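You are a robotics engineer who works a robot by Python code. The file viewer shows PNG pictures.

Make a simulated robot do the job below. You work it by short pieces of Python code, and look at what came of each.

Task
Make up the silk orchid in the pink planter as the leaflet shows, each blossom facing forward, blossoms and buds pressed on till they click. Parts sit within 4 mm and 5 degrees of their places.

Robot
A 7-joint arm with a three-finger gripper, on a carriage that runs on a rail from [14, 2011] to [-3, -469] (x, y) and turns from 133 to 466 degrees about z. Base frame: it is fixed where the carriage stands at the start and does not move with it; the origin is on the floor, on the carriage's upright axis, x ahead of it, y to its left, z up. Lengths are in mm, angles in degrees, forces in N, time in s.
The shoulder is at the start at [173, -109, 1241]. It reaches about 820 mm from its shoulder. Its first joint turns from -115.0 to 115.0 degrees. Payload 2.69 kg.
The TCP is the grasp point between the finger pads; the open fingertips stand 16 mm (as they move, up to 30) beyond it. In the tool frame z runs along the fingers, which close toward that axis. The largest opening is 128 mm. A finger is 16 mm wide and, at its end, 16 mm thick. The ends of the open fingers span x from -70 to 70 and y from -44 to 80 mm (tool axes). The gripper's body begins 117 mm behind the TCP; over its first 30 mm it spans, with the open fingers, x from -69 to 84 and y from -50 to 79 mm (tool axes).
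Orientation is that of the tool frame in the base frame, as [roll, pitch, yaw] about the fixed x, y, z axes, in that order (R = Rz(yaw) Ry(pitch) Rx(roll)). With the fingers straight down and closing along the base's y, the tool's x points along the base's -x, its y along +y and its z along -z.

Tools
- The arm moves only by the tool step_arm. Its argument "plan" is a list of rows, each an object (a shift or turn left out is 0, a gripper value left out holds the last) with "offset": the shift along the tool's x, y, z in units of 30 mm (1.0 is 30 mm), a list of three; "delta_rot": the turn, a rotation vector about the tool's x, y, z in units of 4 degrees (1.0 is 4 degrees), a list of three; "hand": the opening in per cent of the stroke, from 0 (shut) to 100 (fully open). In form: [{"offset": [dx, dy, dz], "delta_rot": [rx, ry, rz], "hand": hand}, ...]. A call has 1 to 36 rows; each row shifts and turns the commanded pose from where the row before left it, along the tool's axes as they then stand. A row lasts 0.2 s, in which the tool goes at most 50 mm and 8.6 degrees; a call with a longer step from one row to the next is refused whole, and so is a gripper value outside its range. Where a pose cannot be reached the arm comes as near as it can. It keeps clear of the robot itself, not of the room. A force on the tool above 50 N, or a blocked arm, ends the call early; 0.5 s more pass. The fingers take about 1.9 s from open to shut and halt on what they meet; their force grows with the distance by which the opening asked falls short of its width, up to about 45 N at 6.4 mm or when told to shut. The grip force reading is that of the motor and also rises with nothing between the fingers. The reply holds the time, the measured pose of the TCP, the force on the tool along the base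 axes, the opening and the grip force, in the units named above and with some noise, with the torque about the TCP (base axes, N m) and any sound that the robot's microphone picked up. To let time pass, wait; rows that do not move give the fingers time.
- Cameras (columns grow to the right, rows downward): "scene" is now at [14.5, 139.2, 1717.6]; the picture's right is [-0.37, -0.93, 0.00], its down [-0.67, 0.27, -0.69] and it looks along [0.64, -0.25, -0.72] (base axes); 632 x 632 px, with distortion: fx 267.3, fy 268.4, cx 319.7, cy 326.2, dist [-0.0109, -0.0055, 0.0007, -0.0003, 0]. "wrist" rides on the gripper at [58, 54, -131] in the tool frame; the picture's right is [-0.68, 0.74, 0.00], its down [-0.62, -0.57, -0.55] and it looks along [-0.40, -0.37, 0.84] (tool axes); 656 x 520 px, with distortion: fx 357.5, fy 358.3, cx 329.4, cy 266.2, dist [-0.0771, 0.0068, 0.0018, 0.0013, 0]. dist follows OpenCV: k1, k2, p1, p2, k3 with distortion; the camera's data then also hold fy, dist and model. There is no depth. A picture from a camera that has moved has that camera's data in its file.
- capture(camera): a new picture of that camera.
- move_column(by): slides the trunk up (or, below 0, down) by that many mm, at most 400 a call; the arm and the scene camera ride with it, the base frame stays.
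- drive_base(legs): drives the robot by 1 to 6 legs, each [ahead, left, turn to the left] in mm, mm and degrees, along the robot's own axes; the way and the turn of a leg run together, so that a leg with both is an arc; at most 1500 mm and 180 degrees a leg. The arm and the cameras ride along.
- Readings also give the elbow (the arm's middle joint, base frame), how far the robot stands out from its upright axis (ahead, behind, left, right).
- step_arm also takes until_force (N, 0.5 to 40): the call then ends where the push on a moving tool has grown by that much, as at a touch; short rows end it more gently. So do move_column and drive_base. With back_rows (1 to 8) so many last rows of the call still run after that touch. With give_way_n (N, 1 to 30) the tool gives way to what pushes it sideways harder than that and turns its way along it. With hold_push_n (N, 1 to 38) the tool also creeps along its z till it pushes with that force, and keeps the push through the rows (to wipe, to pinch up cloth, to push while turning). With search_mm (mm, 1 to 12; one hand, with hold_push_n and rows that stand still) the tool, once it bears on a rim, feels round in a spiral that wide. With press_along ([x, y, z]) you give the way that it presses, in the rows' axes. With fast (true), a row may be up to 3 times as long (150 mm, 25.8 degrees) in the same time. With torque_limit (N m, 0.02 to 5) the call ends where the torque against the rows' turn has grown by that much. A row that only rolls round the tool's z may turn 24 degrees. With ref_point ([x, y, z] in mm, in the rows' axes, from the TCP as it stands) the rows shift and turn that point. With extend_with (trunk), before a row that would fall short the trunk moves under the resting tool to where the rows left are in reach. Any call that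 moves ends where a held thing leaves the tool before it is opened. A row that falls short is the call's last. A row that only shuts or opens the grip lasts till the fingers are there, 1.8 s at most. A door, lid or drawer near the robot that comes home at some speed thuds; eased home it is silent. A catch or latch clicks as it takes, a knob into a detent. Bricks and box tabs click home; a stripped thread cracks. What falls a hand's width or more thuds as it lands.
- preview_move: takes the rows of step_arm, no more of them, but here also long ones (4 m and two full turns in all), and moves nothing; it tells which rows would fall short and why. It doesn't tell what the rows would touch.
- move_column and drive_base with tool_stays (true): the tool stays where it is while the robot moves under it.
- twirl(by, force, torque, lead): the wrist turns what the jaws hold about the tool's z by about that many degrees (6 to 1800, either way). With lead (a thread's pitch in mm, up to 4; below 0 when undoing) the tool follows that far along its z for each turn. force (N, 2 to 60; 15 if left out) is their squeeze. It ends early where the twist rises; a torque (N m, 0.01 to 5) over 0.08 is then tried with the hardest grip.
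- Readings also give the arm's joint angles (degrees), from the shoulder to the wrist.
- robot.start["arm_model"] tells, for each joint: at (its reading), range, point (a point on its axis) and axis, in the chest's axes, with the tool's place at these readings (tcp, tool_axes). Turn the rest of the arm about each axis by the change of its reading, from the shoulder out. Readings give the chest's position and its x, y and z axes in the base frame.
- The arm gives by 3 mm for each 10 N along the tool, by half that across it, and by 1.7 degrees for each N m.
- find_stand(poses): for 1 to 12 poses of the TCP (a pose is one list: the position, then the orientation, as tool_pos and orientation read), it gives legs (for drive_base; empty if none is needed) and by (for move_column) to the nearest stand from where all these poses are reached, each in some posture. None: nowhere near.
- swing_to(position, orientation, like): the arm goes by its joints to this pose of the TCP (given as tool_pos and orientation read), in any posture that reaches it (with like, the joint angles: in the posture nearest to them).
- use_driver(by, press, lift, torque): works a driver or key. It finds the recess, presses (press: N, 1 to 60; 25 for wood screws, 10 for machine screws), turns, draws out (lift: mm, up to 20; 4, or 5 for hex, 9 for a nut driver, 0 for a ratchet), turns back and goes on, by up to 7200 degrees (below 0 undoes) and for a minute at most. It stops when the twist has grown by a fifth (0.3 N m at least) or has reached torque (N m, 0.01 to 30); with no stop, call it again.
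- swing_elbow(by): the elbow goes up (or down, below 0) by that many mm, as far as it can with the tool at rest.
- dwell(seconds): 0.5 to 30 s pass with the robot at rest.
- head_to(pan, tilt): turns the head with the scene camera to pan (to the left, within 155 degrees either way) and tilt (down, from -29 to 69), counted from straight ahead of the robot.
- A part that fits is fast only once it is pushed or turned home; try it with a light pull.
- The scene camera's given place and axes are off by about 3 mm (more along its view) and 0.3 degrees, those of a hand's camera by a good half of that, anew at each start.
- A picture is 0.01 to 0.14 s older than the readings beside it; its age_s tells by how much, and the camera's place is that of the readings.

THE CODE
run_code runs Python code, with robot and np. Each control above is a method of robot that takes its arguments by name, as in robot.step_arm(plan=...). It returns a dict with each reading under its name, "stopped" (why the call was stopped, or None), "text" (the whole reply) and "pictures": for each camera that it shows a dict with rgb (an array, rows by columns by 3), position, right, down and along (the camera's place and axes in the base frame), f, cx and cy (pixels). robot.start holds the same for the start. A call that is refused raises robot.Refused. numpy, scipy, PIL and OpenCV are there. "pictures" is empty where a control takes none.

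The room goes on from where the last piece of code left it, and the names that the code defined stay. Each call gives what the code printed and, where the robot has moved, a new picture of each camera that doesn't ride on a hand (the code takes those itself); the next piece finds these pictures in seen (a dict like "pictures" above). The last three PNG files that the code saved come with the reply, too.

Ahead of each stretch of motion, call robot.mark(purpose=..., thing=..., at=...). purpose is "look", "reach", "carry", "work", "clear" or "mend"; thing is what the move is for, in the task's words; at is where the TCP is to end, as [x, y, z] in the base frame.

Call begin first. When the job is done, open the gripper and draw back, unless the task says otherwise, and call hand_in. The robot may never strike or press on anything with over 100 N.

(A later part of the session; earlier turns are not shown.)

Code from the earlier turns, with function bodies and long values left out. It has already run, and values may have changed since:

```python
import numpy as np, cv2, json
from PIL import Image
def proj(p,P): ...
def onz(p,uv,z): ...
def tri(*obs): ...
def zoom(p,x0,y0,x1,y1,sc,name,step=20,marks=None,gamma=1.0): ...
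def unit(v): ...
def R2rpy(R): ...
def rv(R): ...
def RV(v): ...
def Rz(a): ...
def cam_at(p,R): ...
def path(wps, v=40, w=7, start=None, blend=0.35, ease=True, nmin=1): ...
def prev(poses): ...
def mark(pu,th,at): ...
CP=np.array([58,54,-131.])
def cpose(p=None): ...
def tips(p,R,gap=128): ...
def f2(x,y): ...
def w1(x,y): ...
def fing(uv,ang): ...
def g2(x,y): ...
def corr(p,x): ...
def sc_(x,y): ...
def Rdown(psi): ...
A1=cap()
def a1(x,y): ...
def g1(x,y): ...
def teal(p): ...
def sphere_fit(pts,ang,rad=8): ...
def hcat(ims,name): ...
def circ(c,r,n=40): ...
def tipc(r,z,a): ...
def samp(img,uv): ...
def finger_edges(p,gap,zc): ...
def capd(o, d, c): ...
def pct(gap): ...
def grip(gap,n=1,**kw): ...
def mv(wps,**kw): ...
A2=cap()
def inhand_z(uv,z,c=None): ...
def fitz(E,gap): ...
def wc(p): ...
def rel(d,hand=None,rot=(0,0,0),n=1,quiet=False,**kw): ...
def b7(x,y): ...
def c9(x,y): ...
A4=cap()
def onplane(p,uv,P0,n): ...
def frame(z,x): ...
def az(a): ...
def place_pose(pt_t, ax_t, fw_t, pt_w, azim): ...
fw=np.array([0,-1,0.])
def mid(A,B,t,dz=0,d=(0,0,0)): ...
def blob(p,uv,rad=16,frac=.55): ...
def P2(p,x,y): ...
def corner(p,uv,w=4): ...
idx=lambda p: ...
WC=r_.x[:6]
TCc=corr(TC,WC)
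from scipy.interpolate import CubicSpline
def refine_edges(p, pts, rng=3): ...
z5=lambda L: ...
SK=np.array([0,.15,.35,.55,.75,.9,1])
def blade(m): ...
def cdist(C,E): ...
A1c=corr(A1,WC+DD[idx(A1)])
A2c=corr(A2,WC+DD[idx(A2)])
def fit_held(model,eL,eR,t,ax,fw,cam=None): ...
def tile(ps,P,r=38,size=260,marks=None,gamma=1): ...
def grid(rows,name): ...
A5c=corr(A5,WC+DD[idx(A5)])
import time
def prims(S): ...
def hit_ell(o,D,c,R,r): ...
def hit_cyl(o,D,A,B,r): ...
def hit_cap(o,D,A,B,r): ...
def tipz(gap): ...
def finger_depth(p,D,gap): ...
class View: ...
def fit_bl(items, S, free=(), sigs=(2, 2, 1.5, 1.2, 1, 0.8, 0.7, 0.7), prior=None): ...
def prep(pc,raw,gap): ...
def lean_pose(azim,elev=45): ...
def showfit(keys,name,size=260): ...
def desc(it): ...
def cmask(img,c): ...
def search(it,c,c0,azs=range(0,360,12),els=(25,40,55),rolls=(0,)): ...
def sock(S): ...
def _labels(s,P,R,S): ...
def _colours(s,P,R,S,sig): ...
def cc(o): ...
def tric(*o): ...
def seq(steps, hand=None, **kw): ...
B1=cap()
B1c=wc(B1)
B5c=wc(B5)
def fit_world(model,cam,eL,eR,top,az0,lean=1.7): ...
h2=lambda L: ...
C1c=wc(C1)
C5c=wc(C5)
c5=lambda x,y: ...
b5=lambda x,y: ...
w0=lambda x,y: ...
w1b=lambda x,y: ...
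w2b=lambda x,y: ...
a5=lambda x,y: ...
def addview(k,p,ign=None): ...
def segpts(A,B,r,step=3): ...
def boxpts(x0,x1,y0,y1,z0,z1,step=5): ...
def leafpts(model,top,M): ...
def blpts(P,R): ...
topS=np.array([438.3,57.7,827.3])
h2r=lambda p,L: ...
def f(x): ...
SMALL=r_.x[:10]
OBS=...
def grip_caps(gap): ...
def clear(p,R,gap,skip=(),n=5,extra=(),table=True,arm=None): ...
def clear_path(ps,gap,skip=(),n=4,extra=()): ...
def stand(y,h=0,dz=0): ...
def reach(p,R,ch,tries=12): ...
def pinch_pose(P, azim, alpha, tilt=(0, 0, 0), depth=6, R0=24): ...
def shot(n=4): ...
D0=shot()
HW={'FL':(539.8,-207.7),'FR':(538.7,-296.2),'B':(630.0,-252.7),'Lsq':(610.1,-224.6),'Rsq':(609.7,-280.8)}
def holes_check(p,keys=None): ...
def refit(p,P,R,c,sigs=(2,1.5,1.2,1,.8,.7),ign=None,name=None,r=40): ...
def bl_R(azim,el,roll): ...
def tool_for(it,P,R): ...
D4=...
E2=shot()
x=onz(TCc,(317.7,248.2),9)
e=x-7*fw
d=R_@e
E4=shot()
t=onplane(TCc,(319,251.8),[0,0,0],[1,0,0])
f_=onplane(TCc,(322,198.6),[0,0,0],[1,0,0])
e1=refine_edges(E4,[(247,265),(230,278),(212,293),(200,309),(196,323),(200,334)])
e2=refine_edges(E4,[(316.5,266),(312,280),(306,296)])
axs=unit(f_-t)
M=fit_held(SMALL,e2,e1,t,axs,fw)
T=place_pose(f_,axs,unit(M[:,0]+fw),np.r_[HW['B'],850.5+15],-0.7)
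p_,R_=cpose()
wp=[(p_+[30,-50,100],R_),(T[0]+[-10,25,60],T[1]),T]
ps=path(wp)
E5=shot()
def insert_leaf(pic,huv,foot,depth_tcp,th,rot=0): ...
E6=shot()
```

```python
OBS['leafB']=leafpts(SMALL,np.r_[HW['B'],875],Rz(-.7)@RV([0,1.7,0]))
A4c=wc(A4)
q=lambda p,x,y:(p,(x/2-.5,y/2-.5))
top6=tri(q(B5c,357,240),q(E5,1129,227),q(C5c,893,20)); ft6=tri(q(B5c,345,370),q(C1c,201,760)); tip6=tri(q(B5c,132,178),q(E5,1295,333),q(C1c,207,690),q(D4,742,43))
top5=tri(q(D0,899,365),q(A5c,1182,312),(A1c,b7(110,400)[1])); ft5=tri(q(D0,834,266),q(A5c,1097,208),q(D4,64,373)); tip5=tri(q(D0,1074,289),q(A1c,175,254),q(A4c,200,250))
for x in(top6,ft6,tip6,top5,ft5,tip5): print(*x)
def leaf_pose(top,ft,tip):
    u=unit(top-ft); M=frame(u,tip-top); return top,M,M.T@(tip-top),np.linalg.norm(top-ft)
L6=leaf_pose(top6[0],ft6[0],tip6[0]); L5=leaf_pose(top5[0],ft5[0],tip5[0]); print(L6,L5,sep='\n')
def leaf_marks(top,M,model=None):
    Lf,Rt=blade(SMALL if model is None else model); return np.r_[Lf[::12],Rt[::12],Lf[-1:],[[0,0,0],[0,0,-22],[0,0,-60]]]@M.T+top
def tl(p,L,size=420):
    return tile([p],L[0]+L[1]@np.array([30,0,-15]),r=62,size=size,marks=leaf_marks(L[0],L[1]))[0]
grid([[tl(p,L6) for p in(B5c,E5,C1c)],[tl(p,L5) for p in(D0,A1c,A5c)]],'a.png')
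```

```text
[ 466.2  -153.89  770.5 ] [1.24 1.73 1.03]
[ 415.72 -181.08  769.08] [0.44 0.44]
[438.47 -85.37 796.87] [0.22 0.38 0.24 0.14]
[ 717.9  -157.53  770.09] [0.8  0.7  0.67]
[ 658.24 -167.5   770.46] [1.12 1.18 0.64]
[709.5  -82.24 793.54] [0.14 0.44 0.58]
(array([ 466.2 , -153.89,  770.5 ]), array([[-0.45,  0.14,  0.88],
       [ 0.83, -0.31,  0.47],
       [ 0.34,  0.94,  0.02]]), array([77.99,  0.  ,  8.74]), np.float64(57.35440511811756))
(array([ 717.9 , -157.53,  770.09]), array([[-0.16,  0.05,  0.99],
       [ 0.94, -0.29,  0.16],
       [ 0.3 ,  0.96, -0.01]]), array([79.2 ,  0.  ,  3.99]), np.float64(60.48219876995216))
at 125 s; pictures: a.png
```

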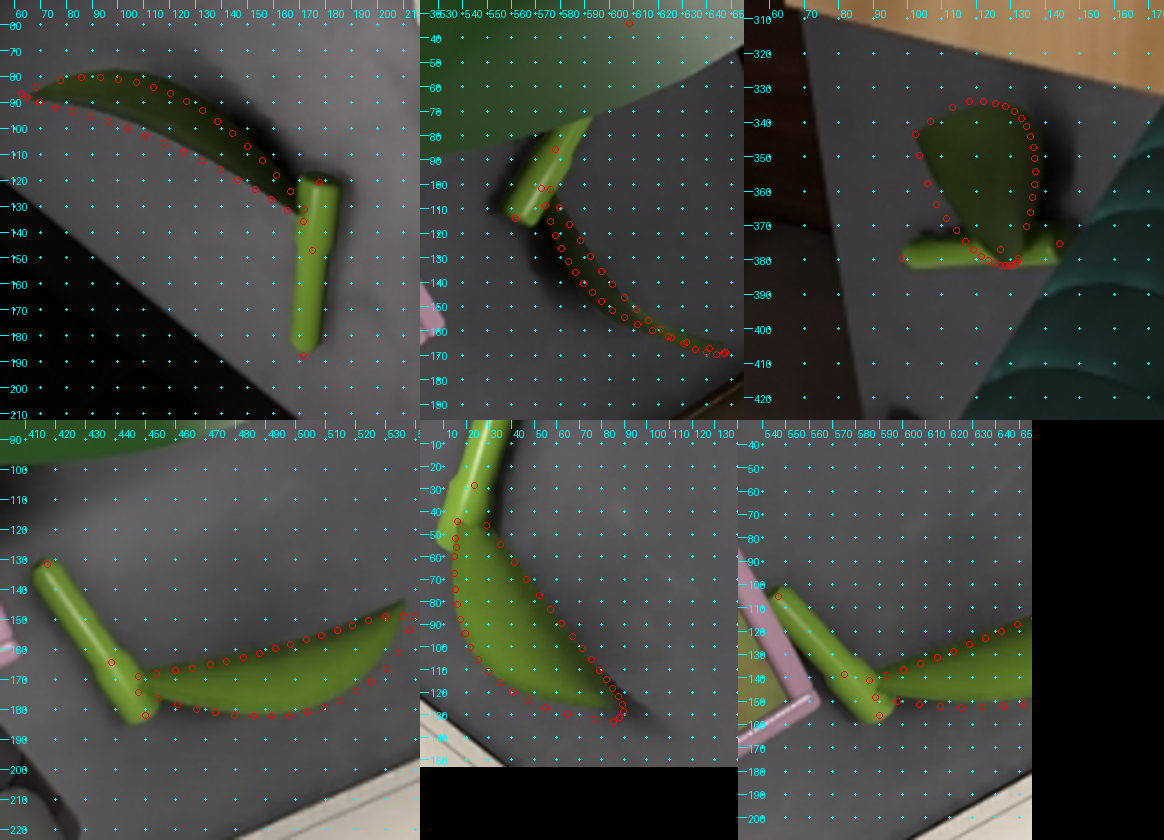

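```python
LS=dict(L=77.5,z0=-11,z1=63,z2=-40,z3=-6,w0=5.2,w1=11.5,w2=18,w3=20.5,w4=17.5,w5=10,cam=0.,hr=6.2,hl=22,sr=5.1,sl=60)
def leaf_mesh(S,ns=19,nv=5):
    s_=np.linspace(0,1,ns); w=CubicSpline(SK,[S['w%d'%i] for i in range(6)]+[0])(s_); v=np.linspace(-1,1,nv)
    x=3.5+S['L']*s_; z=S['z0']+S['z1']*s_+S['z2']*s_**2+S['z3']*s_**3
    return np.stack([x[:,None]+0*v,w[:,None]*v,z[:,None]+S['cam']/100*w[:,None]*np.abs(v)],-1)
def zl(S,x): s_=(x-3.5)/S['L']; return S['z0']+S['z1']*s_+S['z2']*s_**2+S['z3']*s_**3
class LView(View):
    def labels(s,P,R,S):
        lab=np.zeros((s.h*s.ss,s.w*s.ss),np.uint8)
        def px(Q): return np.round(((proj(s.p,Q.reshape(-1,3)@R.T+P)-[s.x0,s.y0]+.5)*s.ss-.5)*16).astype(np.int32)
        Mh=leaf_mesh(S); U=px(Mh).reshape(Mh.shape[0],Mh.shape[1],2)
        for i in range(U.shape[0]-1):
            for j in range(U.shape[1]-1): cv2.fillConvexPoly(lab,cv2.convexHull(U[i:i+2,j:j+2].reshape(-1,2)),1,8,4)
        th=np.linspace(0,6.283,20,endpoint=False); ring=lambda r,z:np.c_[r*np.cos(th),r*np.sin(th),np.full(20,z)]
        for Q in(np.r_[ring(S['hr']-1,0),ring(S['hr'],-1),ring(S['hr'],-S['hl']+1),ring(S['sr'],-S['hl']-1)],np.r_[ring(S['sr'],-S['hl']),ring(S['sr'],-S['sl']+1.5),ring(S['sr']-1.5,-S['sl'])]):
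            cv2.fillConvexPoly(lab,cv2.convexHull(px(Q)),1,8,4)
        s.t=np.full(lab.size,np.inf); s.t[lab.ravel()>0]=np.linalg.norm(P-s.o)+40; return lab
def lview(p,top,M,ign=None):
    v=LView(p,top+M@np.array([32,0,-18]),62,ss=4,ign=ign); v.c='g'; return v
_cm=cmask
def cmask(img,c):
    r,g,b=[img[...,i] for i in range(3)]
    if c=='g': return (g>1.08*r)&(g>1.45*b)
    return _cm(img,c)
B1c=prep(B1c,B1,31.6);A1c=prep(A1c,A1,57.6);A2c=prep(A2c,A2,25.9);A4c=prep(A4c,A4,19.7)
LI={'S':dict(P=topS.copy(),R=RV([0,1.7,0])),'6':dict(P=L6[0].copy(),R=L6[1].copy()),'5':dict(P=L5[0].copy(),R=L5[1].copy())}
LI['S']['views']=[lview(p,topS,np.eye(3)) for p in(B1c,C1c,A1c)]
LI['6']['views']=[lview(B5c,*L6[:2]),lview(E5,*L6[:2],ign=[[(540,20),(656,20),(656,50),(592,76),(540,92)]]),lview(C1c,*L6[:2])]
LI['5']['views']=[lview(p,*L5[:2]) for p in(D0,A1c,A5c)]
t0=time.time()
for k in LI: fit_bl([LI[k]],LS,sigs=(2,1.5))
_fit=fit_bl
LS,e=fit_bl(list(LI.values()),LS,free=['L','z0','z1','z2','z3','w0','w1','w2','w3','w4','w5','cam','hr','sr','sl'],sigs=(2,1.5,1.5,1.2,1.2,1,1,.8,.8))
print({k:round(float(v),1) for k,v in LS.items()},e,time.time()-t0)
for k in LI: print(k,LI[k]['P'],LI[k]['R'][:,0],LI[k]['R'][:,2])
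grid([[v.draw(LI[k]['P'],LI[k]['R'],LS,400) for v in LI[k]['views']] for k in LI],'a.png')
```

```text
{'L': 78.7, 'z0': -10.7, 'z1': 66.6, 'z2': -41.9, 'z3': -7.1, 'w0': 3.8, 'w1': 10.8, 'w2': 17.4, 'w3': 20.9, 'w4': 17.9, 'w5': 9.9, 'cam': 0.7, 'hr': 5.0, 'hl': 22.0, 'sr': 3.4, 'sl': 58.2} 10.295883 21.65567684173584
S [436.26  56.5  825.94] [1.   0.03 0.02] [-0.02  0.    1.  ]
6 [ 466.71 -154.01  772.71] [-0.45  0.86  0.25] [0.89 0.45 0.03]
5 [ 715.86 -157.09  773.05] [-0.19  0.93  0.32] [0.98 0.19 0.04]
at 125 s; pictures: a.png
```

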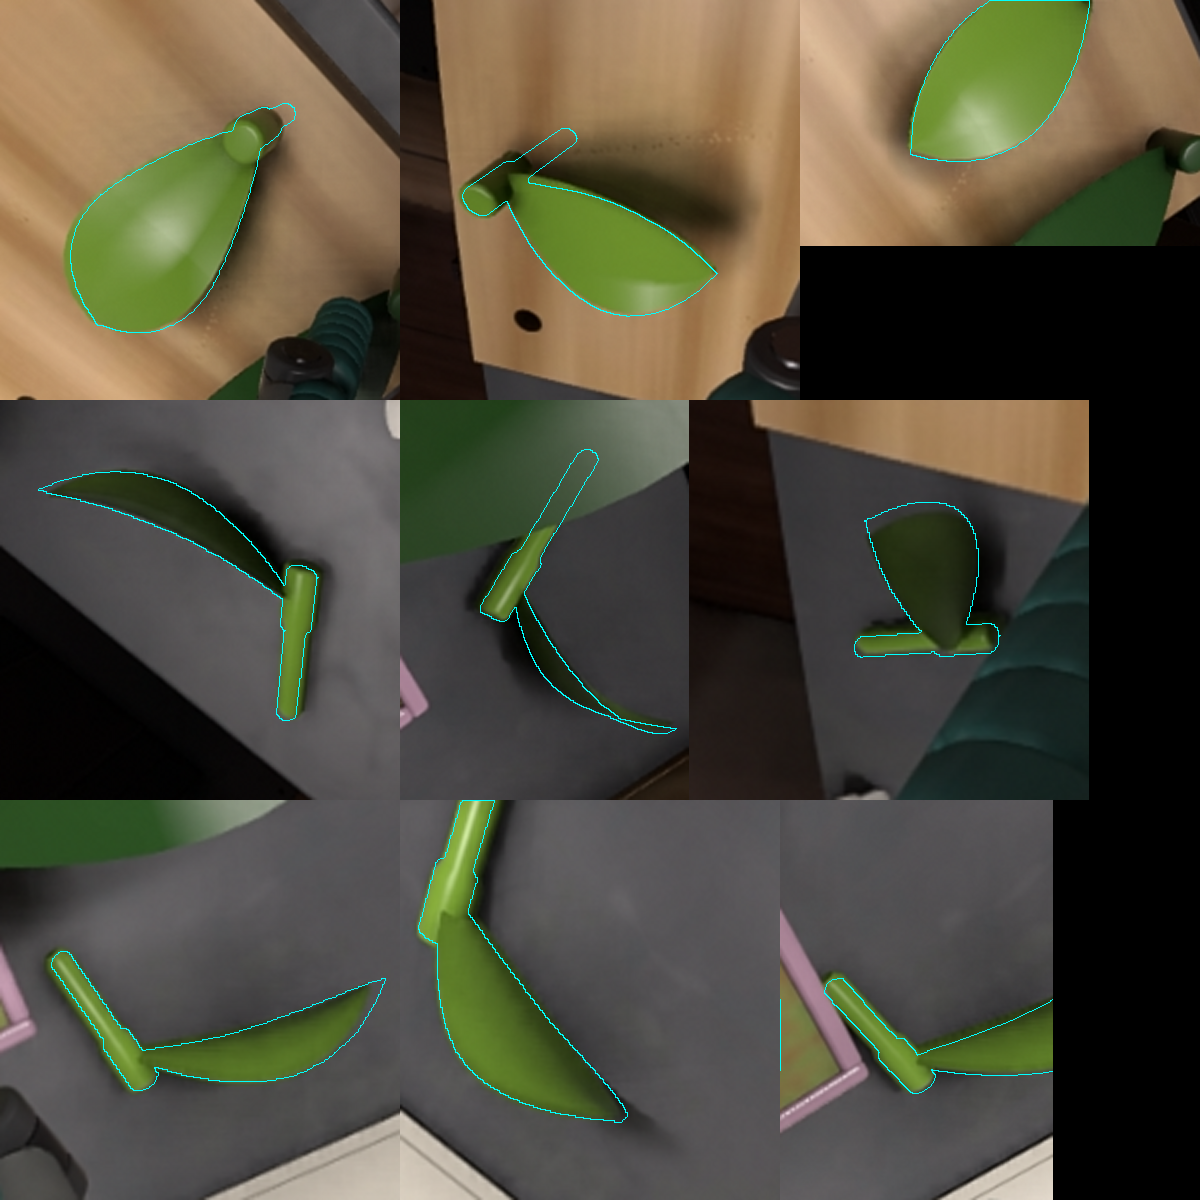

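```python
_ll=LView.labels
def _l2(s,P,R,S): return _ll(s,P,R,{**S,'sl':25.5} if getattr(s,'sunk',False) else S)
LView.labels=_l2
for v in LI['S']['views']: v.sunk=True
LS.update(hr=5.9,sr=4.8,sl=59.5)
LS,e=fit_bl(list(LI.values()),LS,free=['L','z0','z1','z2','z3','w0','w1','w2','w3','w4','w5','cam'],sigs=(2,1.5,1.5,1.2,1.2,1,1,.8,.8))
print({k:round(float(v),1) for k,v in LS.items()},e)
for k in LI: print(k,LI[k]['P'],LI[k]['R'][:,0],LI[k]['R'][:,2])
grid([[v.draw(LI[k]['P'],LI[k]['R'],LS,400) for v in LI[k]['views']] for k in LI],'a.png')
SMALL=np.array([LS[k] for k in('L','z1','z2','z3','w0','w1','w2','w3','w4','w5')])
print(leaf_mesh(LS,11,3)[:,2])
```

```text
{'L': 77.9, 'z0': -10.5, 'z1': 64.9, 'z2': -40.2, 'z3': -7.1, 'w0': 3.7, 'w1': 11.0, 'w2': 17.5, 'w3': 21.0, 'w4': 17.8, 'w5': 9.7, 'cam': 1.5, 'hr': 5.9, 'hl': 22.0, 'sr': 4.8, 'sl': 59.5} 10.686906
S [436.86  56.77 826.52] [1.   0.02 0.01] [-0.01 -0.01  1.  ]
6 [ 466.2  -154.04  772.23] [-0.43  0.86  0.28] [0.9  0.44 0.03]
5 [ 716.58 -156.58  772.48] [-0.19  0.93  0.31] [ 0.98  0.21 -0.01]
[[  3.5    3.71 -10.44]
 [ 11.29   8.89  -4.28]
 [ 19.08  12.91   1.01]
 [ 26.87  16.09   5.4 ]
 [ 34.66  18.73   8.86]
 [ 42.46  20.59  11.32]
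 [ 50.25  20.91  12.75]
 [ 58.04  19.3   13.09]
 [ 65.83  15.78  12.3 ]
 [ 73.62   9.75  10.33]
 [ 81.41  -0.     7.11]]
at 125 s; pictures: a.png
```

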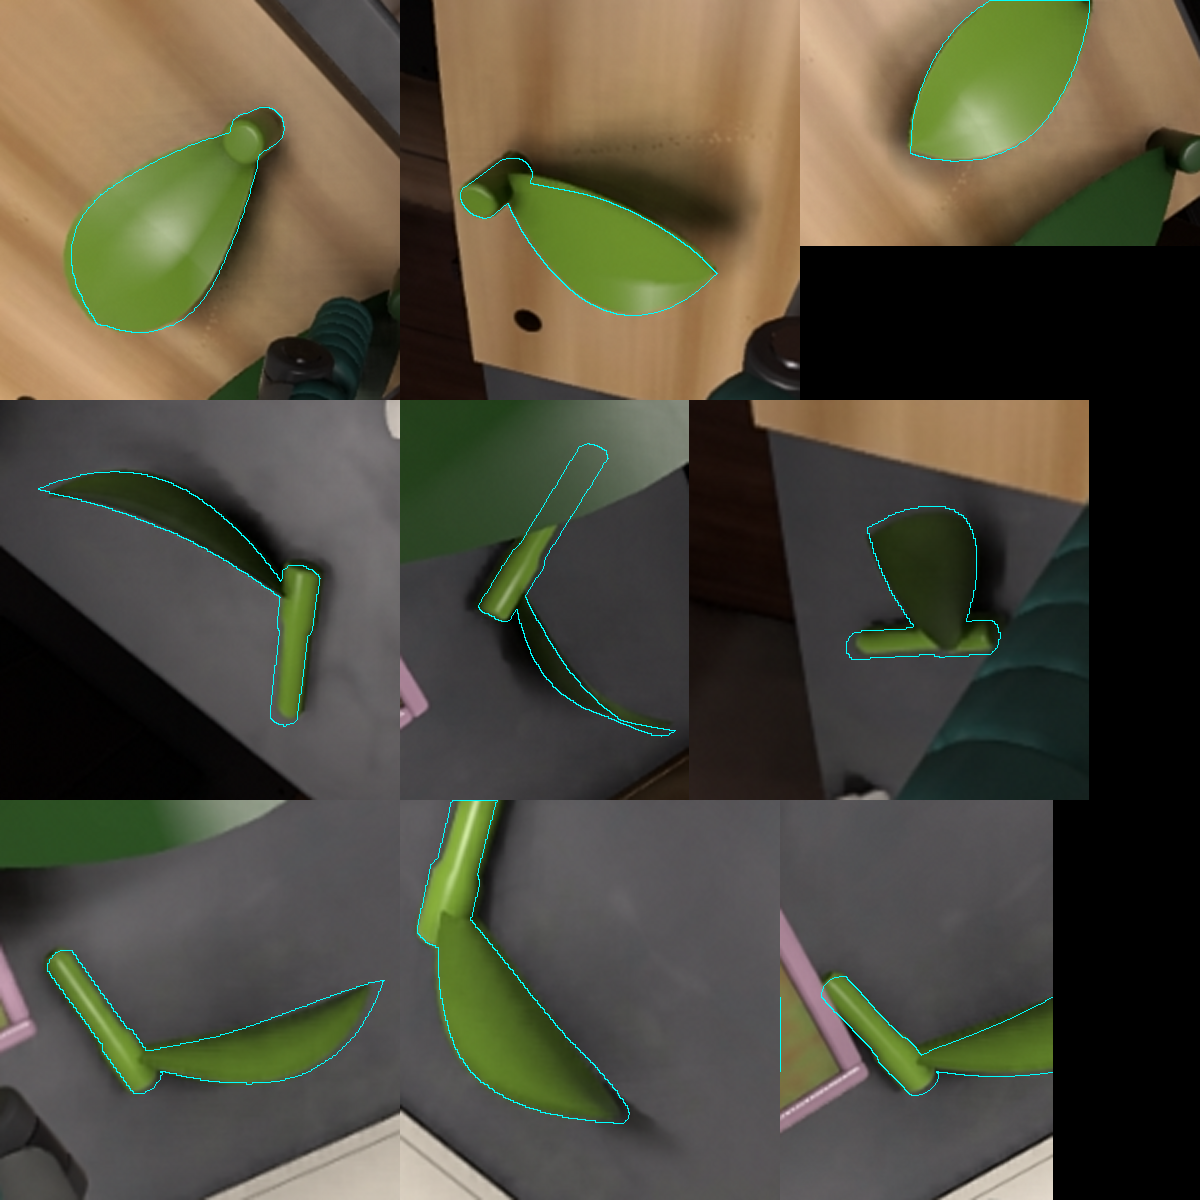

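```python
for k in('5','6'): LI[k]['P'][2]-=1.5; OBS['leaf'+k]=leafpts(SMALL,LI[k]['P'],LI[k]['R'])
def blade_grasp(alpha,side,gam=30,xg=51,slope=-2):
    # tool pose in the leaf frame; the finger at tool angle alpha lies on the upper (side=1) or lower face
    t=np.array([np.cos(np.radians(slope)),0,np.sin(np.radians(slope))]); n=np.array([-t[2],0,t[0]]); b=np.cos(np.radians(gam))*t+np.sin(np.radians(gam))*np.array([0,1,0.])
    R=frame(-b,side*n)@frame([0,0,1],az(alpha)).T
    C=np.array([xg,1.5,zl(LS,xg+8)-1])          # middle of the fingertip centres, on the blade
    return C+side*n*(13.3/4)-R[:,2]*21,R
def compose(A,B): return A[0]+A[1]@B[0],A[1]@B[1]
def inv(A): return -A[1].T@A[0],A[1].T
FRp=(np.r_[HW['FR'],875.],Rz(-135.7)); FLp=(np.r_[HW['FL'],875.],Rz(134.3))
for alpha in(90,210,330):
    for side in(1,-1):
        g=blade_grasp(alpha,side); Gp=compose((LI['6']['P'],LI['6']['R']),g); Pp=compose(FRp,g)
        print(alpha,side,'cam in leaf',g[0]+g[1]@CP,'\n  pick',clear(*Gp,26,n=4),'\n  place',clear(*Pp,26,n=3))
```

```text
90 1 cam in leaf [213.54  27.27  63.45] 
  pick [(-5.7, 'leaf6', 'tip330'), (2.7, 'table', 'tip330'), (4.9, 'leafboard', 'k2_330'), (38.7, 'w4', 'k1_90')] 
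  place [(24.5, 'planter', 'tip210'), (26.9, 'leafR', 'k1_210'), (42.2, 'leafF', 'tip330')]
90 -1 cam in leaf [151.57 127.73 -49.11] 
  pick [(-3.1, 'leaf6', 'tip210'), (2.3, 'leafboard', 'link210'), (3.3, 'table', 'tip210'), (59.0, 'w4', 'k1_210')] 
  place [(-2.0, 'm1', 'camera'), (13.3, 'planter', 'tip90'), (21.8, 'pegboard', 'camera')]
210 1 cam in leaf [188.85  62.11 -67.  ] 
  pick [(-5.7, 'leaf6', 'tip90'), (2.7, 'table', 'tip90'), (4.9, 'leafboard', 'k2_90'), (38.7, 'w4', 'k1_210')] 
  place [(2.3, 'pegboard', 'camera'), (14.7, 'table', 'camera'), (24.5, 'planter', 'tip330')]
210 -1 cam in leaf [176.26  92.89  81.34] 
  pick [(-3.1, 'leaf6', 'tip330'), (2.3, 'leafboard', 'link330'), (3.3, 'table', 'tip330'), (59.0, 'w4', 'k1_330')] 
  place [(13.3, 'planter', 'tip210'), (22.3, 'leafR', 'k1_90'), (40.5, 'leafF', 'tip330')]
330 1 cam in leaf [145.62 143.11  35.03] 
  pick [(-5.7, 'leaf6', 'tip210'), (2.7, 'table', 'tip210'), (4.9, 'leafboard', 'k2_210'), (38.7, 'w4', 'k1_330')] 
  place [(24.5, 'planter', 'tip90'), (26.9, 'leafR', 'k1_90'), (42.2, 'leafF', 'tip210')]
330 -1 cam in leaf [219.49  11.89 -20.69] 
  pick [(-3.1, 'leaf6', 'tip90'), (2.3, 'leafboard', 'link90'), (3.3, 'table', 'tip90'), (59.0, 'w4', 'k1_90')] 
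  place [(13.3, 'planter', 'tip330'), (22.3, 'leafR', 'k1_210'), (40.5, 'leafF', 'tip90')]
at 125 s; pictures: none, as the robot has not moved
```

```python
def blade_grasp(alpha,side,gam=45,xg=51,slope=-1,yg=2.5):
    t=np.array([np.cos(np.radians(slope)),0,np.sin(np.radians(slope))]); n=np.array([-t[2],0,t[0]]); b=np.cos(np.radians(gam))*t+np.sin(np.radians(gam))*np.array([0,1,0.])
    R=frame(-b,side*n)@frame([0,0,1],az(alpha)).T
    C=np.array([xg,yg,zl(LS,xg+6)-1])
    return C-side*n*4.5-R[:,2]*21.5,R
def fake(p,R,gap):
    c=corr(cam_at(p,R),WC); c['rgb']=np.zeros((520,656,3),np.uint8); c['tool']=(p,R); c['gap']=gap; return c
def render_leaf(Gp,gap,L):
    c=fake(*Gp,gap); v=LView(c,L[0]+L[1]@np.array([32,0,-18]),75,ss=2); lab=v.labels(L[0],L[1],LS)
    im=np.full(lab.shape+(3,),230,np.uint8); im[lab>0]=(60,160,40); f_=np.isfinite(v.fd).reshape(lab.shape); im[f_]=(im[f_]*.35).astype(np.uint8)
    return Image.fromarray(im).resize((380,380))
ims=[]
for alpha,side in((90,1),(330,1),(210,-1)):
    g=blade_grasp(alpha,side); Gp=compose((LI['6']['P'],LI['6']['R']),g); Pp=compose(FRp,g)
    print(alpha,side,'cam in leaf',g[0]+g[1]@CP,'\n  pick',clear(*Gp,28,n=4),'\n  place',clear(*Pp,26,n=4),'FL',clear(*compose(FLp,g),26,n=3)); ims.append(render_leaf(Pp,10,FRp))
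hcat(ims,'a.png')
```

```text
90 1 cam in leaf [200.69  69.32  58.7 ] 
  pick [(2.0, 'leaf6', 'tip210'), (7.1, 'table', 'tip330'), (25.1, 'leafboard', 'k1_330'), (45.4, 'w4', 'k1_90')] 
  place [(16.1, 'planter', 'tip210'), (23.6, 'leafR', 'k1_210'), (23.9, 'm1', 'palm'), (38.6, 'm2', 'wrist')] FL [(15.8, 'planter', 'tip210'), (23.4, 'leafF', 'k1_210'), (49.7, 'leafL', 'tip330')]
330 1 cam in leaf [105.58 163.91  29.59] 
  pick [(2.0, 'leaf6', 'tip90'), (7.1, 'table', 'tip210'), (25.1, 'leafboard', 'k1_210'), (45.4, 'w4', 'k1_330')] 
  place [(16.1, 'planter', 'tip90'), (20.4, 'm1', 'palm'), (23.6, 'leafR', 'k1_90'), (37.6, 'm2', 'palm')] FL [(15.8, 'planter', 'tip90'), (23.4, 'leafF', 'k1_90'), (49.7, 'leafL', 'tip210')]
210 -1 cam in leaf [147.68 122.9   91.86] 
  pick [(5.7, 'leaf6', 'tip330'), (8.1, 'table', 'tip330'), (10.0, 'leafboard', 'k1_330'), (48.6, 'w4', 'k1_330')] 
  place [(13.7, 'leafR', 'k1_90'), (18.5, 'planter', 'tip210'), (26.9, 'm1', 'prox210'), (43.9, 'w1', 'prox210')] FL [(13.5, 'leafF', 'k1_90'), (18.0, 'planter', 'tip210'), (46.3, 'leafL', 'tip330')]
at 125 s; pictures: a.png
```

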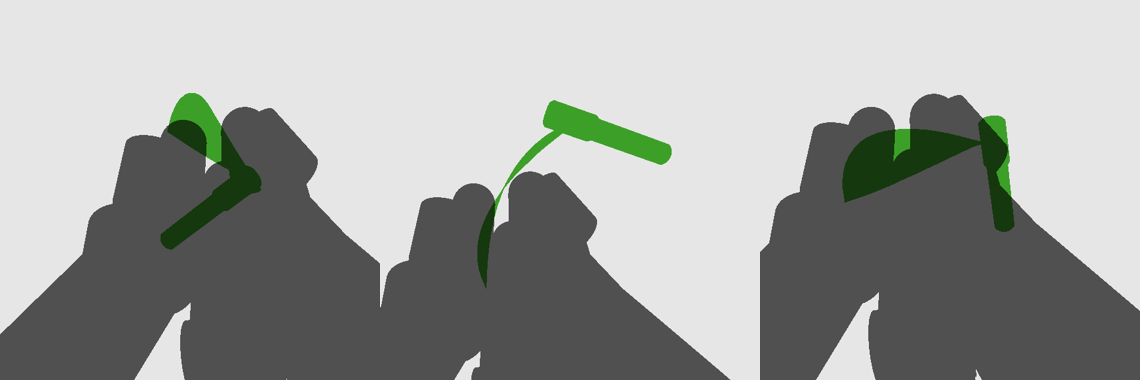

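```python
g6=blade_grasp(330,1); G6=compose((LI['6']['P'],LI['6']['R']),g6); PFR=compose(FRp,g6)
def back(G,d): return (G[0]-G[1][:,2]*d,G[1])
def up(G,d): return (G[0]+[0,0,d],G[1])
def azel(R):
    b=-R[:,2]; return round(np.degrees(np.arctan2(b[1],b[0])),1),round(np.degrees(np.arcsin(b[2])),1)
print(azel(G6[1]),azel(PFR[1]),rv(PFR[1]@G6[1].T))
p_,R_=cpose()
wpA=[(p_+[-4,0,65],R_),(np.array([480,-130,960.]),mid((p_,R_),G6,.7)[1]),back(G6,50)]
wpB=[G6,up(back(G6,20),60),(np.array([470,-230,975.]),mid(G6,PFR,.4)[1]),(np.array([500,-340,975.]),mid(G6,PFR,.8)[1]),up(PFR,48),PFR]
print(rv(G6[1]@R_.T))
for w_1 in wpB: print(w_1[0],azel(w_1[1]),'wrist',w_1[0]-280*w_1[1][:,2])
prev(wpA+wpB)
print(clear_path(path(wpA),28,n=6))
```

```text
(np.float64(120.7), np.float64(61.4)) (np.float64(-90.7), np.float64(-0.7)) [ 91.88 -29.79  71.18]
[-30.68   7.23  85.11]
[445.78 -99.02 806.67] (np.float64(120.7), np.float64(61.4)) wrist [ 377.36   16.17 1052.54]
[440.89 -90.79 884.23] (np.float64(120.7), np.float64(61.4)) wrist [ 372.48   24.4  1130.1 ]
[ 470. -230.  975.] (np.float64(-141.9), np.float64(55.3)) wrist [ 344.5  -328.29 1205.19]
[ 500. -340.  975.] (np.float64(-104.5), np.float64(18.3)) wrist [ 433.3  -597.41 1062.7 ]
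[ 503.74 -355.05  930.04] (np.float64(-90.7), np.float64(-0.7)) wrist [ 500.34 -635.01  926.59]
[ 503.74 -355.05  882.04] (np.float64(-90.7), np.float64(-0.7)) wrist [ 500.34 -635.01  878.59]
preview: every row is in reach
[(4.2, 'leafB', 'tip210', 0), (16.8, 'planter', 'tip90', 0), (21.5, 'leaf6', 'tip210', 15), (30.4, 'leafboard', 'tip210', 15), (31.7, 'leafL', 'tip210', 6), (35.9, 'leafR', 'tip90', 0)]
at 125 s; pictures: scene
```

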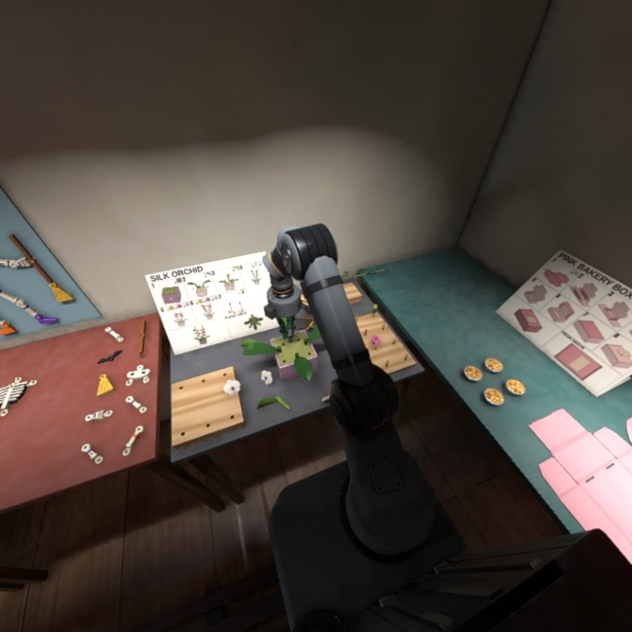

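```python
mark('clear','a small leaf',p_+[0,0,65])
r=seq([{'g':27}],quiet=True)
mark('reach','a small leaf',G6[0])
r=mv(wpA,hand=pct(30))
F1=shot(6)
def refit_leaf(p,P,R,sigs=(3,2,1.5,1.2,1,.8),name=None,others=(),ign=None,prior=None):
    it=dict(views=[lview(p,P,R,ign)]+list(others),P=np.array(P,float),R=R.copy()); _,e=fit_bl([it],LS,sigs=sigs,prior=prior)
    pt,Rt=p['tool']; it['Pt']=Rt.T@(it['P']-pt); it['Rt']=Rt.T@it['R']; print('P',it['P'],'moved',it['P']-P,'turned',rv(it['R']@R.T),'rms %.1f'%e)
    if name: it['views'][0].draw(it['P'],it['R'],LS,800).save(name)
    return it
l6=refit_leaf(F1,LI['6']['P'],LI['6']['R'],name='b.png'); zoom(F1,0,0,656,520,2,'a.png',20)
```

```text
t 129.4 pos [433.9, -79.8, 851.4] ori [155.7, -15.9, -0.1] F [-0.2, -0.4, 0.1] T [-0.02, 0.02, -0.01] gap 30.1 gf 0.1 
 q [-11.8, -48.7, 39.6, 124.0, -53.4, 45.7, -90.2] chest [-2.0, -265.4, 1112.0]  
  >> joints allow a turn about the tool's z of: [330.0, -80.0]
 err [ 0.34 -1.35  0.82] [ 0.02 -0.4  -0.2 ]
 cam-err [0.77 0.26 2.07] [-0.04 -0.29 -0.27]
P [ 467.12 -156.19  761.59] moved [ 0.92 -2.15 -9.15] turned [-1.68  1.    1.8 ] rms 10.5
at 129 s; pictures: scene, b.png, a.png
```

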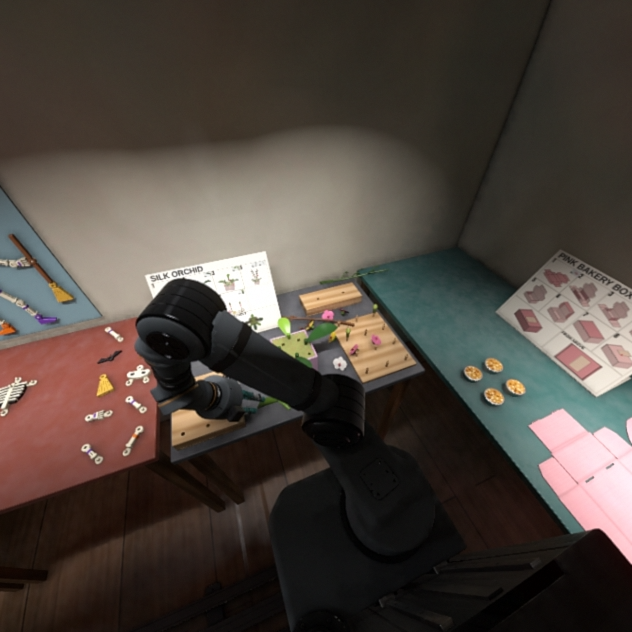

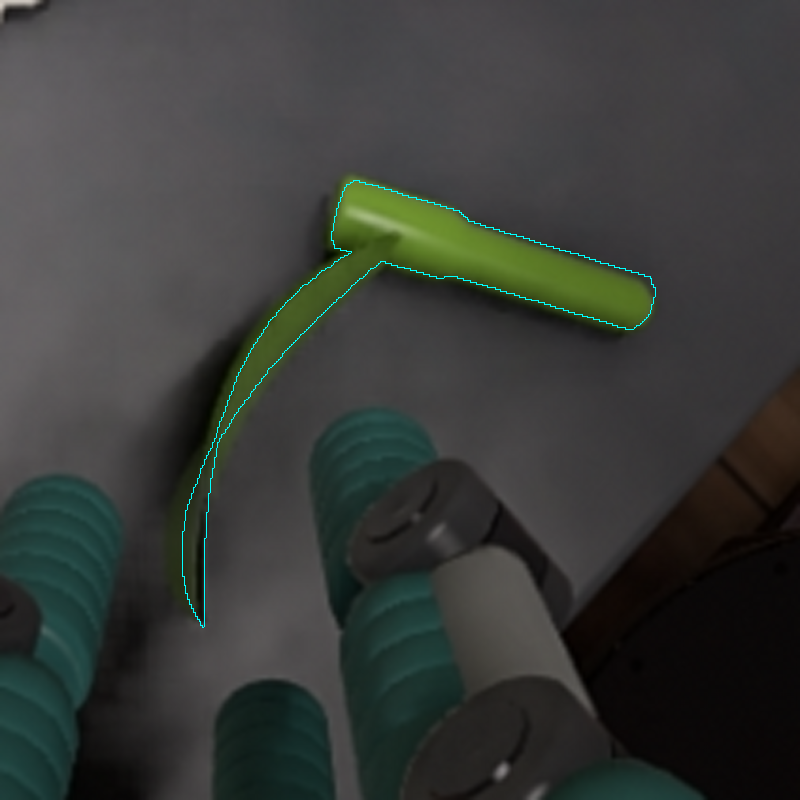

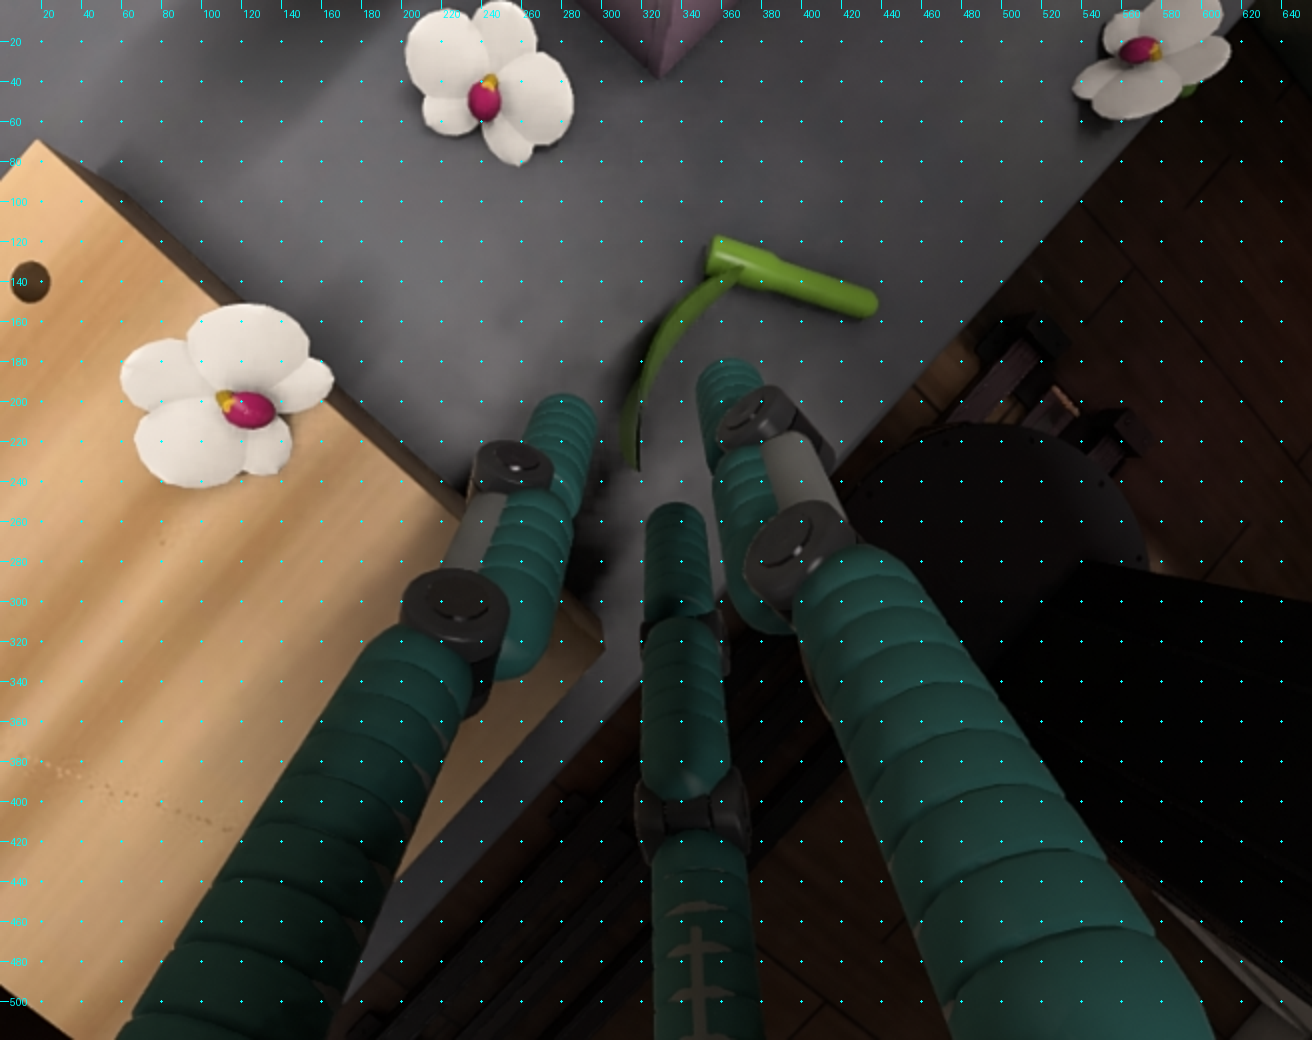

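```python
def prior_lie(items,S,Hs,gs):
    it=items[0]; Hs[2,2]+=400; gs[2]+=400*(it['P'][2]-769.0)
    j=np.zeros(len(gs)); j[3:6]=np.radians(1)*np.cross([0,0,1.],it['R'][2]); r=it['R'][2,2]-0.017
    Hs+=np.outer(j,j)*4e5; gs+=j*r*4e5
it=dict(views=[lview(F1,LI['6']['P'],LI['6']['R']),LI['6']['views'][0]],P=l6['P']+[-1,2,7.4],R=l6['R'].copy())
LS2,e=fit_bl([it],LS,free=['hr','sr','sl','hl','z0','z1','z2','cam'],sigs=(2,1.5,1.2,1,1,.8,.8,.7,.7),prior=prior_lie)
print({k:round(float(v),1) for k,v in LS2.items()},e,it['P'],it['R'][:,0],it['R'][:,2])
hcat([v.draw(it['P'],it['R'],LS2,700) for v in it['views']],'b.png')
```

```text
{'L': 77.9, 'z0': -13.1, 'z1': 66.2, 'z2': -40.3, 'z3': -7.1, 'w0': 3.7, 'w1': 11.0, 'w2': 17.5, 'w3': 21.0, 'w4': 17.8, 'w5': 9.7, 'cam': 11.2, 'hr': 5.0, 'hl': 20.7, 'sr': 3.9, 'sl': 58.1} 10.477435 [ 466.8  -154.03  770.3 ] [-0.44  0.84  0.31] [0.89 0.45 0.03]
at 129 s; pictures: b.png
```

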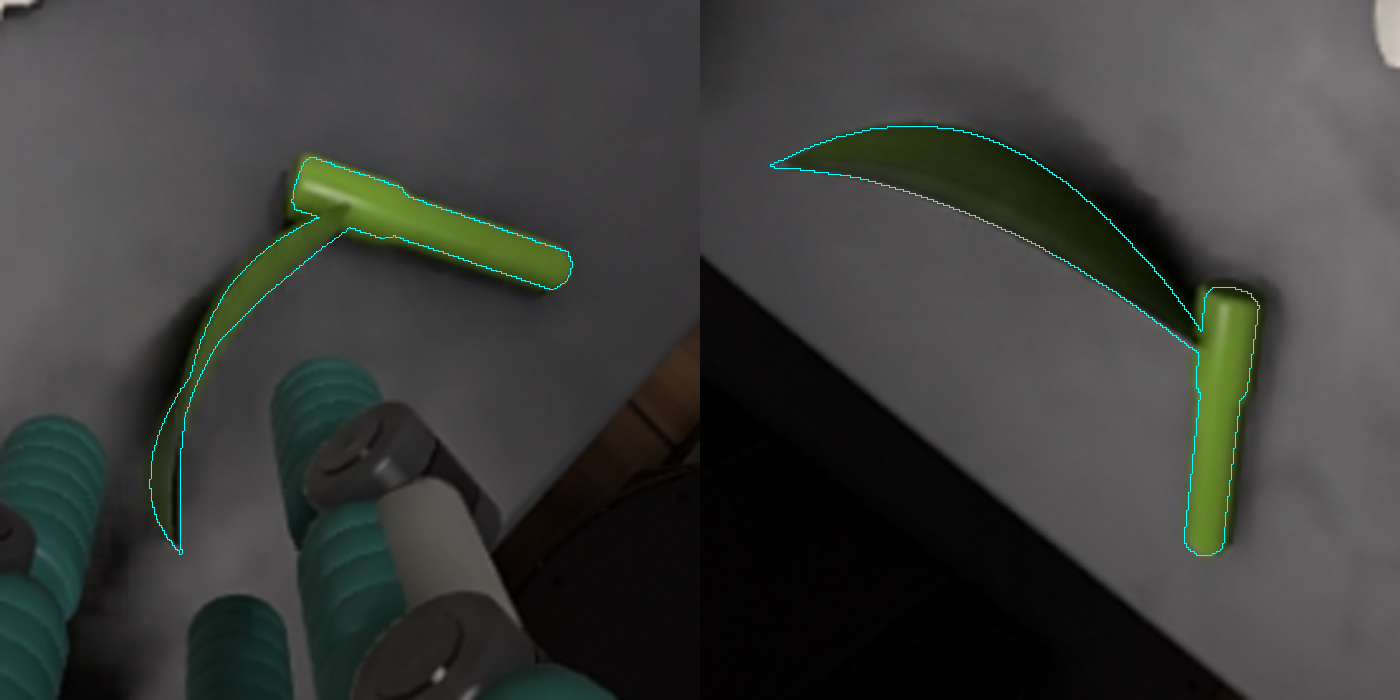

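```python
LS.update(z0=-12.8,z1=66,cam=10,hr=5.3,sr=4.2,sl=58.2,hl=21)
LI['6'].update(P=it['P']-[0,0,.7],R=it['R'])
g6=blade_grasp(330,1); G6=compose((LI['6']['P'],LI['6']['R']),g6); print(clear(*G6,30))
r=mv([G6],v=12,until_force=4)
F2=shot(6); zoom(F2,270,110,480,300,6,'a.png',10,marks=proj(F2,np.array([[0,0,0],[0,0,-22],[0,0,-58.2]])@LI['6']['R'].T+LI['6']['P']))
```

```text
[(3.0, 'leaf6', 'tip90'), (7.1, 'table', 'tip210'), (26.5, 'leafboard', 'k1_210'), (46.3, 'w4', 'k1_330'), (66.0, 'w2', 'tip330')]
t 132.0 pos [443.9, -101.0, 804.7] ori [157.1, -14.8, 0.3] F [-0.1, 0.3, 0.4] T [0.02, -0.04, 0.01] gap 30.1 gf 0.0 
 q [-5.2, -52.5, 47.6, 123.9, -60.4, 36.7, -79.9] chest [-2.0, -265.3, 1112.0]  
  >> joints allow a turn about the tool's z of: [310.0, -100.0]
 err [-0.94 -0.22 -2.29] [0.   0.14 0.  ]
 cam-err [-0.9   0.01 -1.87] [ 0.03  0.21 -0.01]
at 132 s; pictures: scene, a.png
```

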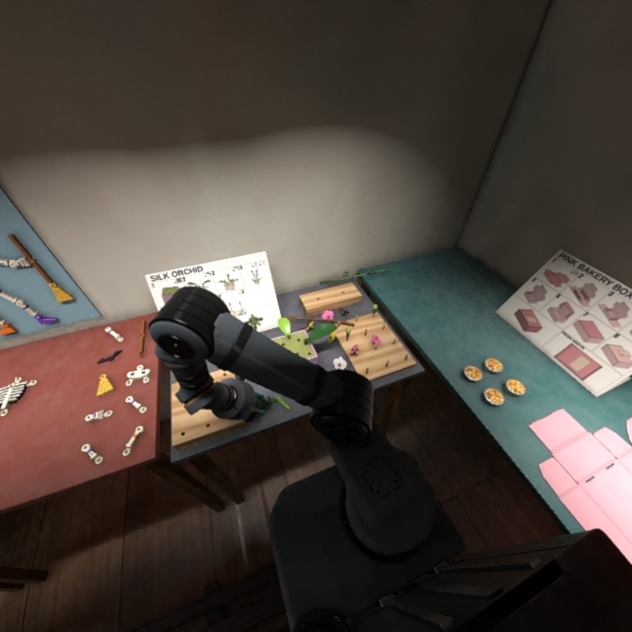

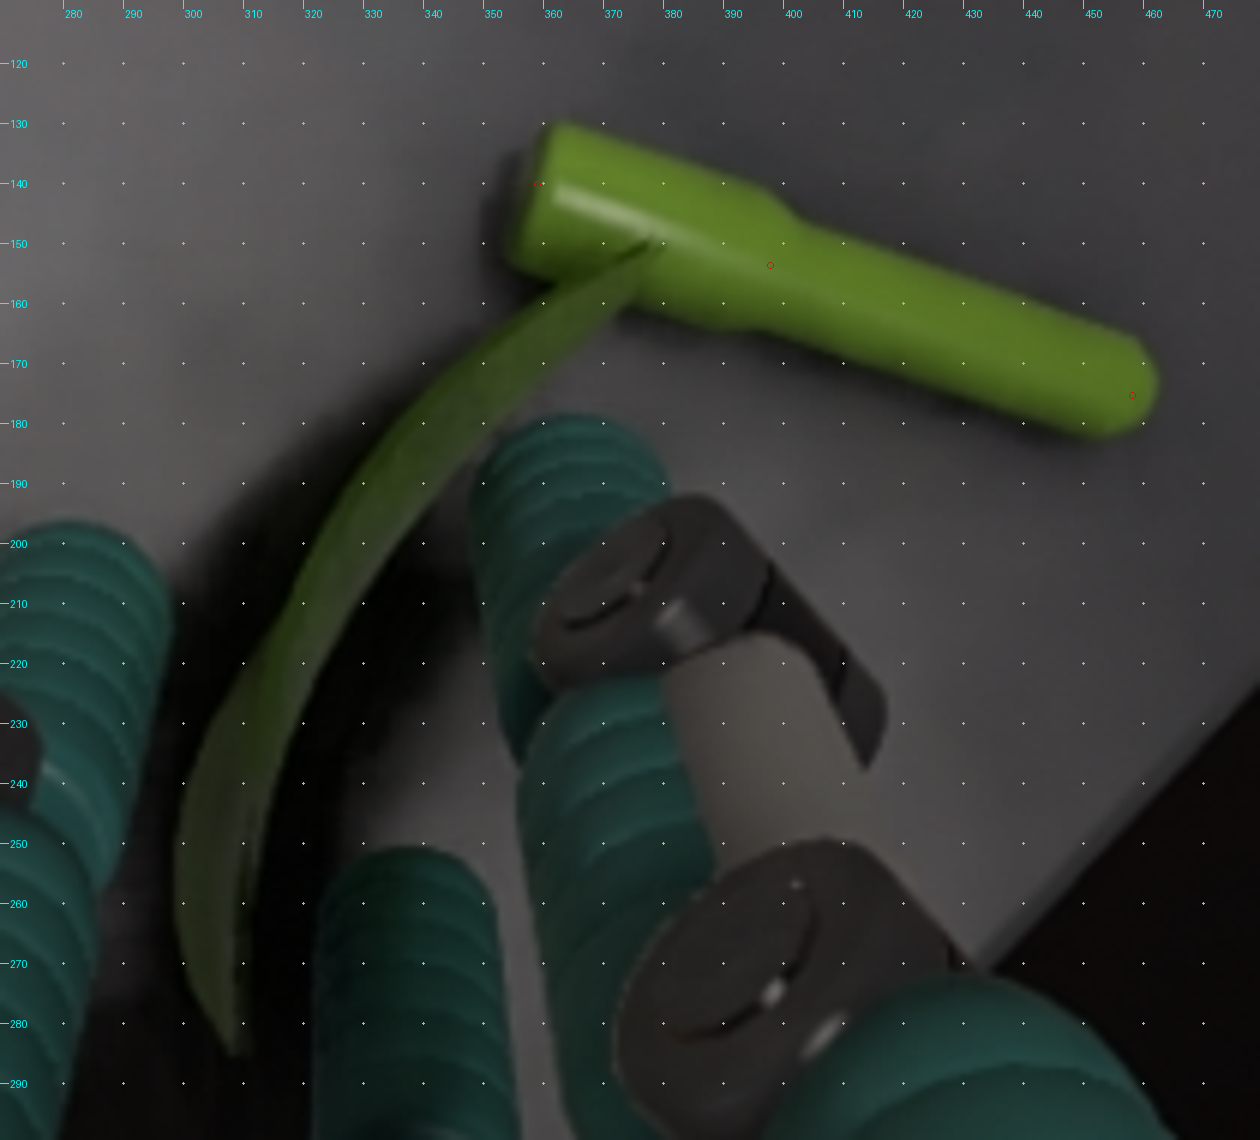

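```python
r=seq([{'g':4}])
F3=shot(6)
mark('carry','a small leaf',PFR[0])
p_,R_=cpose()
r=mv([(p_+[0,0,45],R_)],v=25)
F4=shot(6); hcat([zoom(p,270,110,480,300,3.5,None,10) for p in(F3,F4)],'b.png'); zoom(F4,270,110,480,300,6,'a.png',10)
```

```text
t 132.9 pos [444.1, -101.1, 805.0] ori [157.0, -14.9, 0.4] F [0.2, -0.5, 1.1] T [-0.07, 0.0, 0.08] gap 14.2 gf 35.9 
 q [-5.3, -52.5, 47.5, 123.9, -60.4, 36.9, -79.9] chest [-1.9, -265.4, 1112.0]  
  >> mean force: [0.14, -0.14, 0.6]
  >> joints allow a turn about the tool's z of: [310.0, -100.0]
t 134.0 pos [443.7, -101.0, 850.2] ori [157.1, -14.8, 0.4] F [0.4, -0.5, -0.2] T [0.0, -0.01, 0.02] gap 13.8 gf 41.5 
 q [-8.4, -48.3, 38.2, 126.8, -55.4, 41.7, -90.1] chest [-1.9, -265.4, 1112.0]  
  >> joints allow a turn about the tool's z of: [320.0, -90.0]
 err [ 0.4  -1.06 -0.32] [ 0.1  -0.05 -0.03]
 cam-err [0.52 0.13 0.19] [ 0.15 -0.01 -0.1 ]
at 134 s; pictures: scene, b.png, a.png
```

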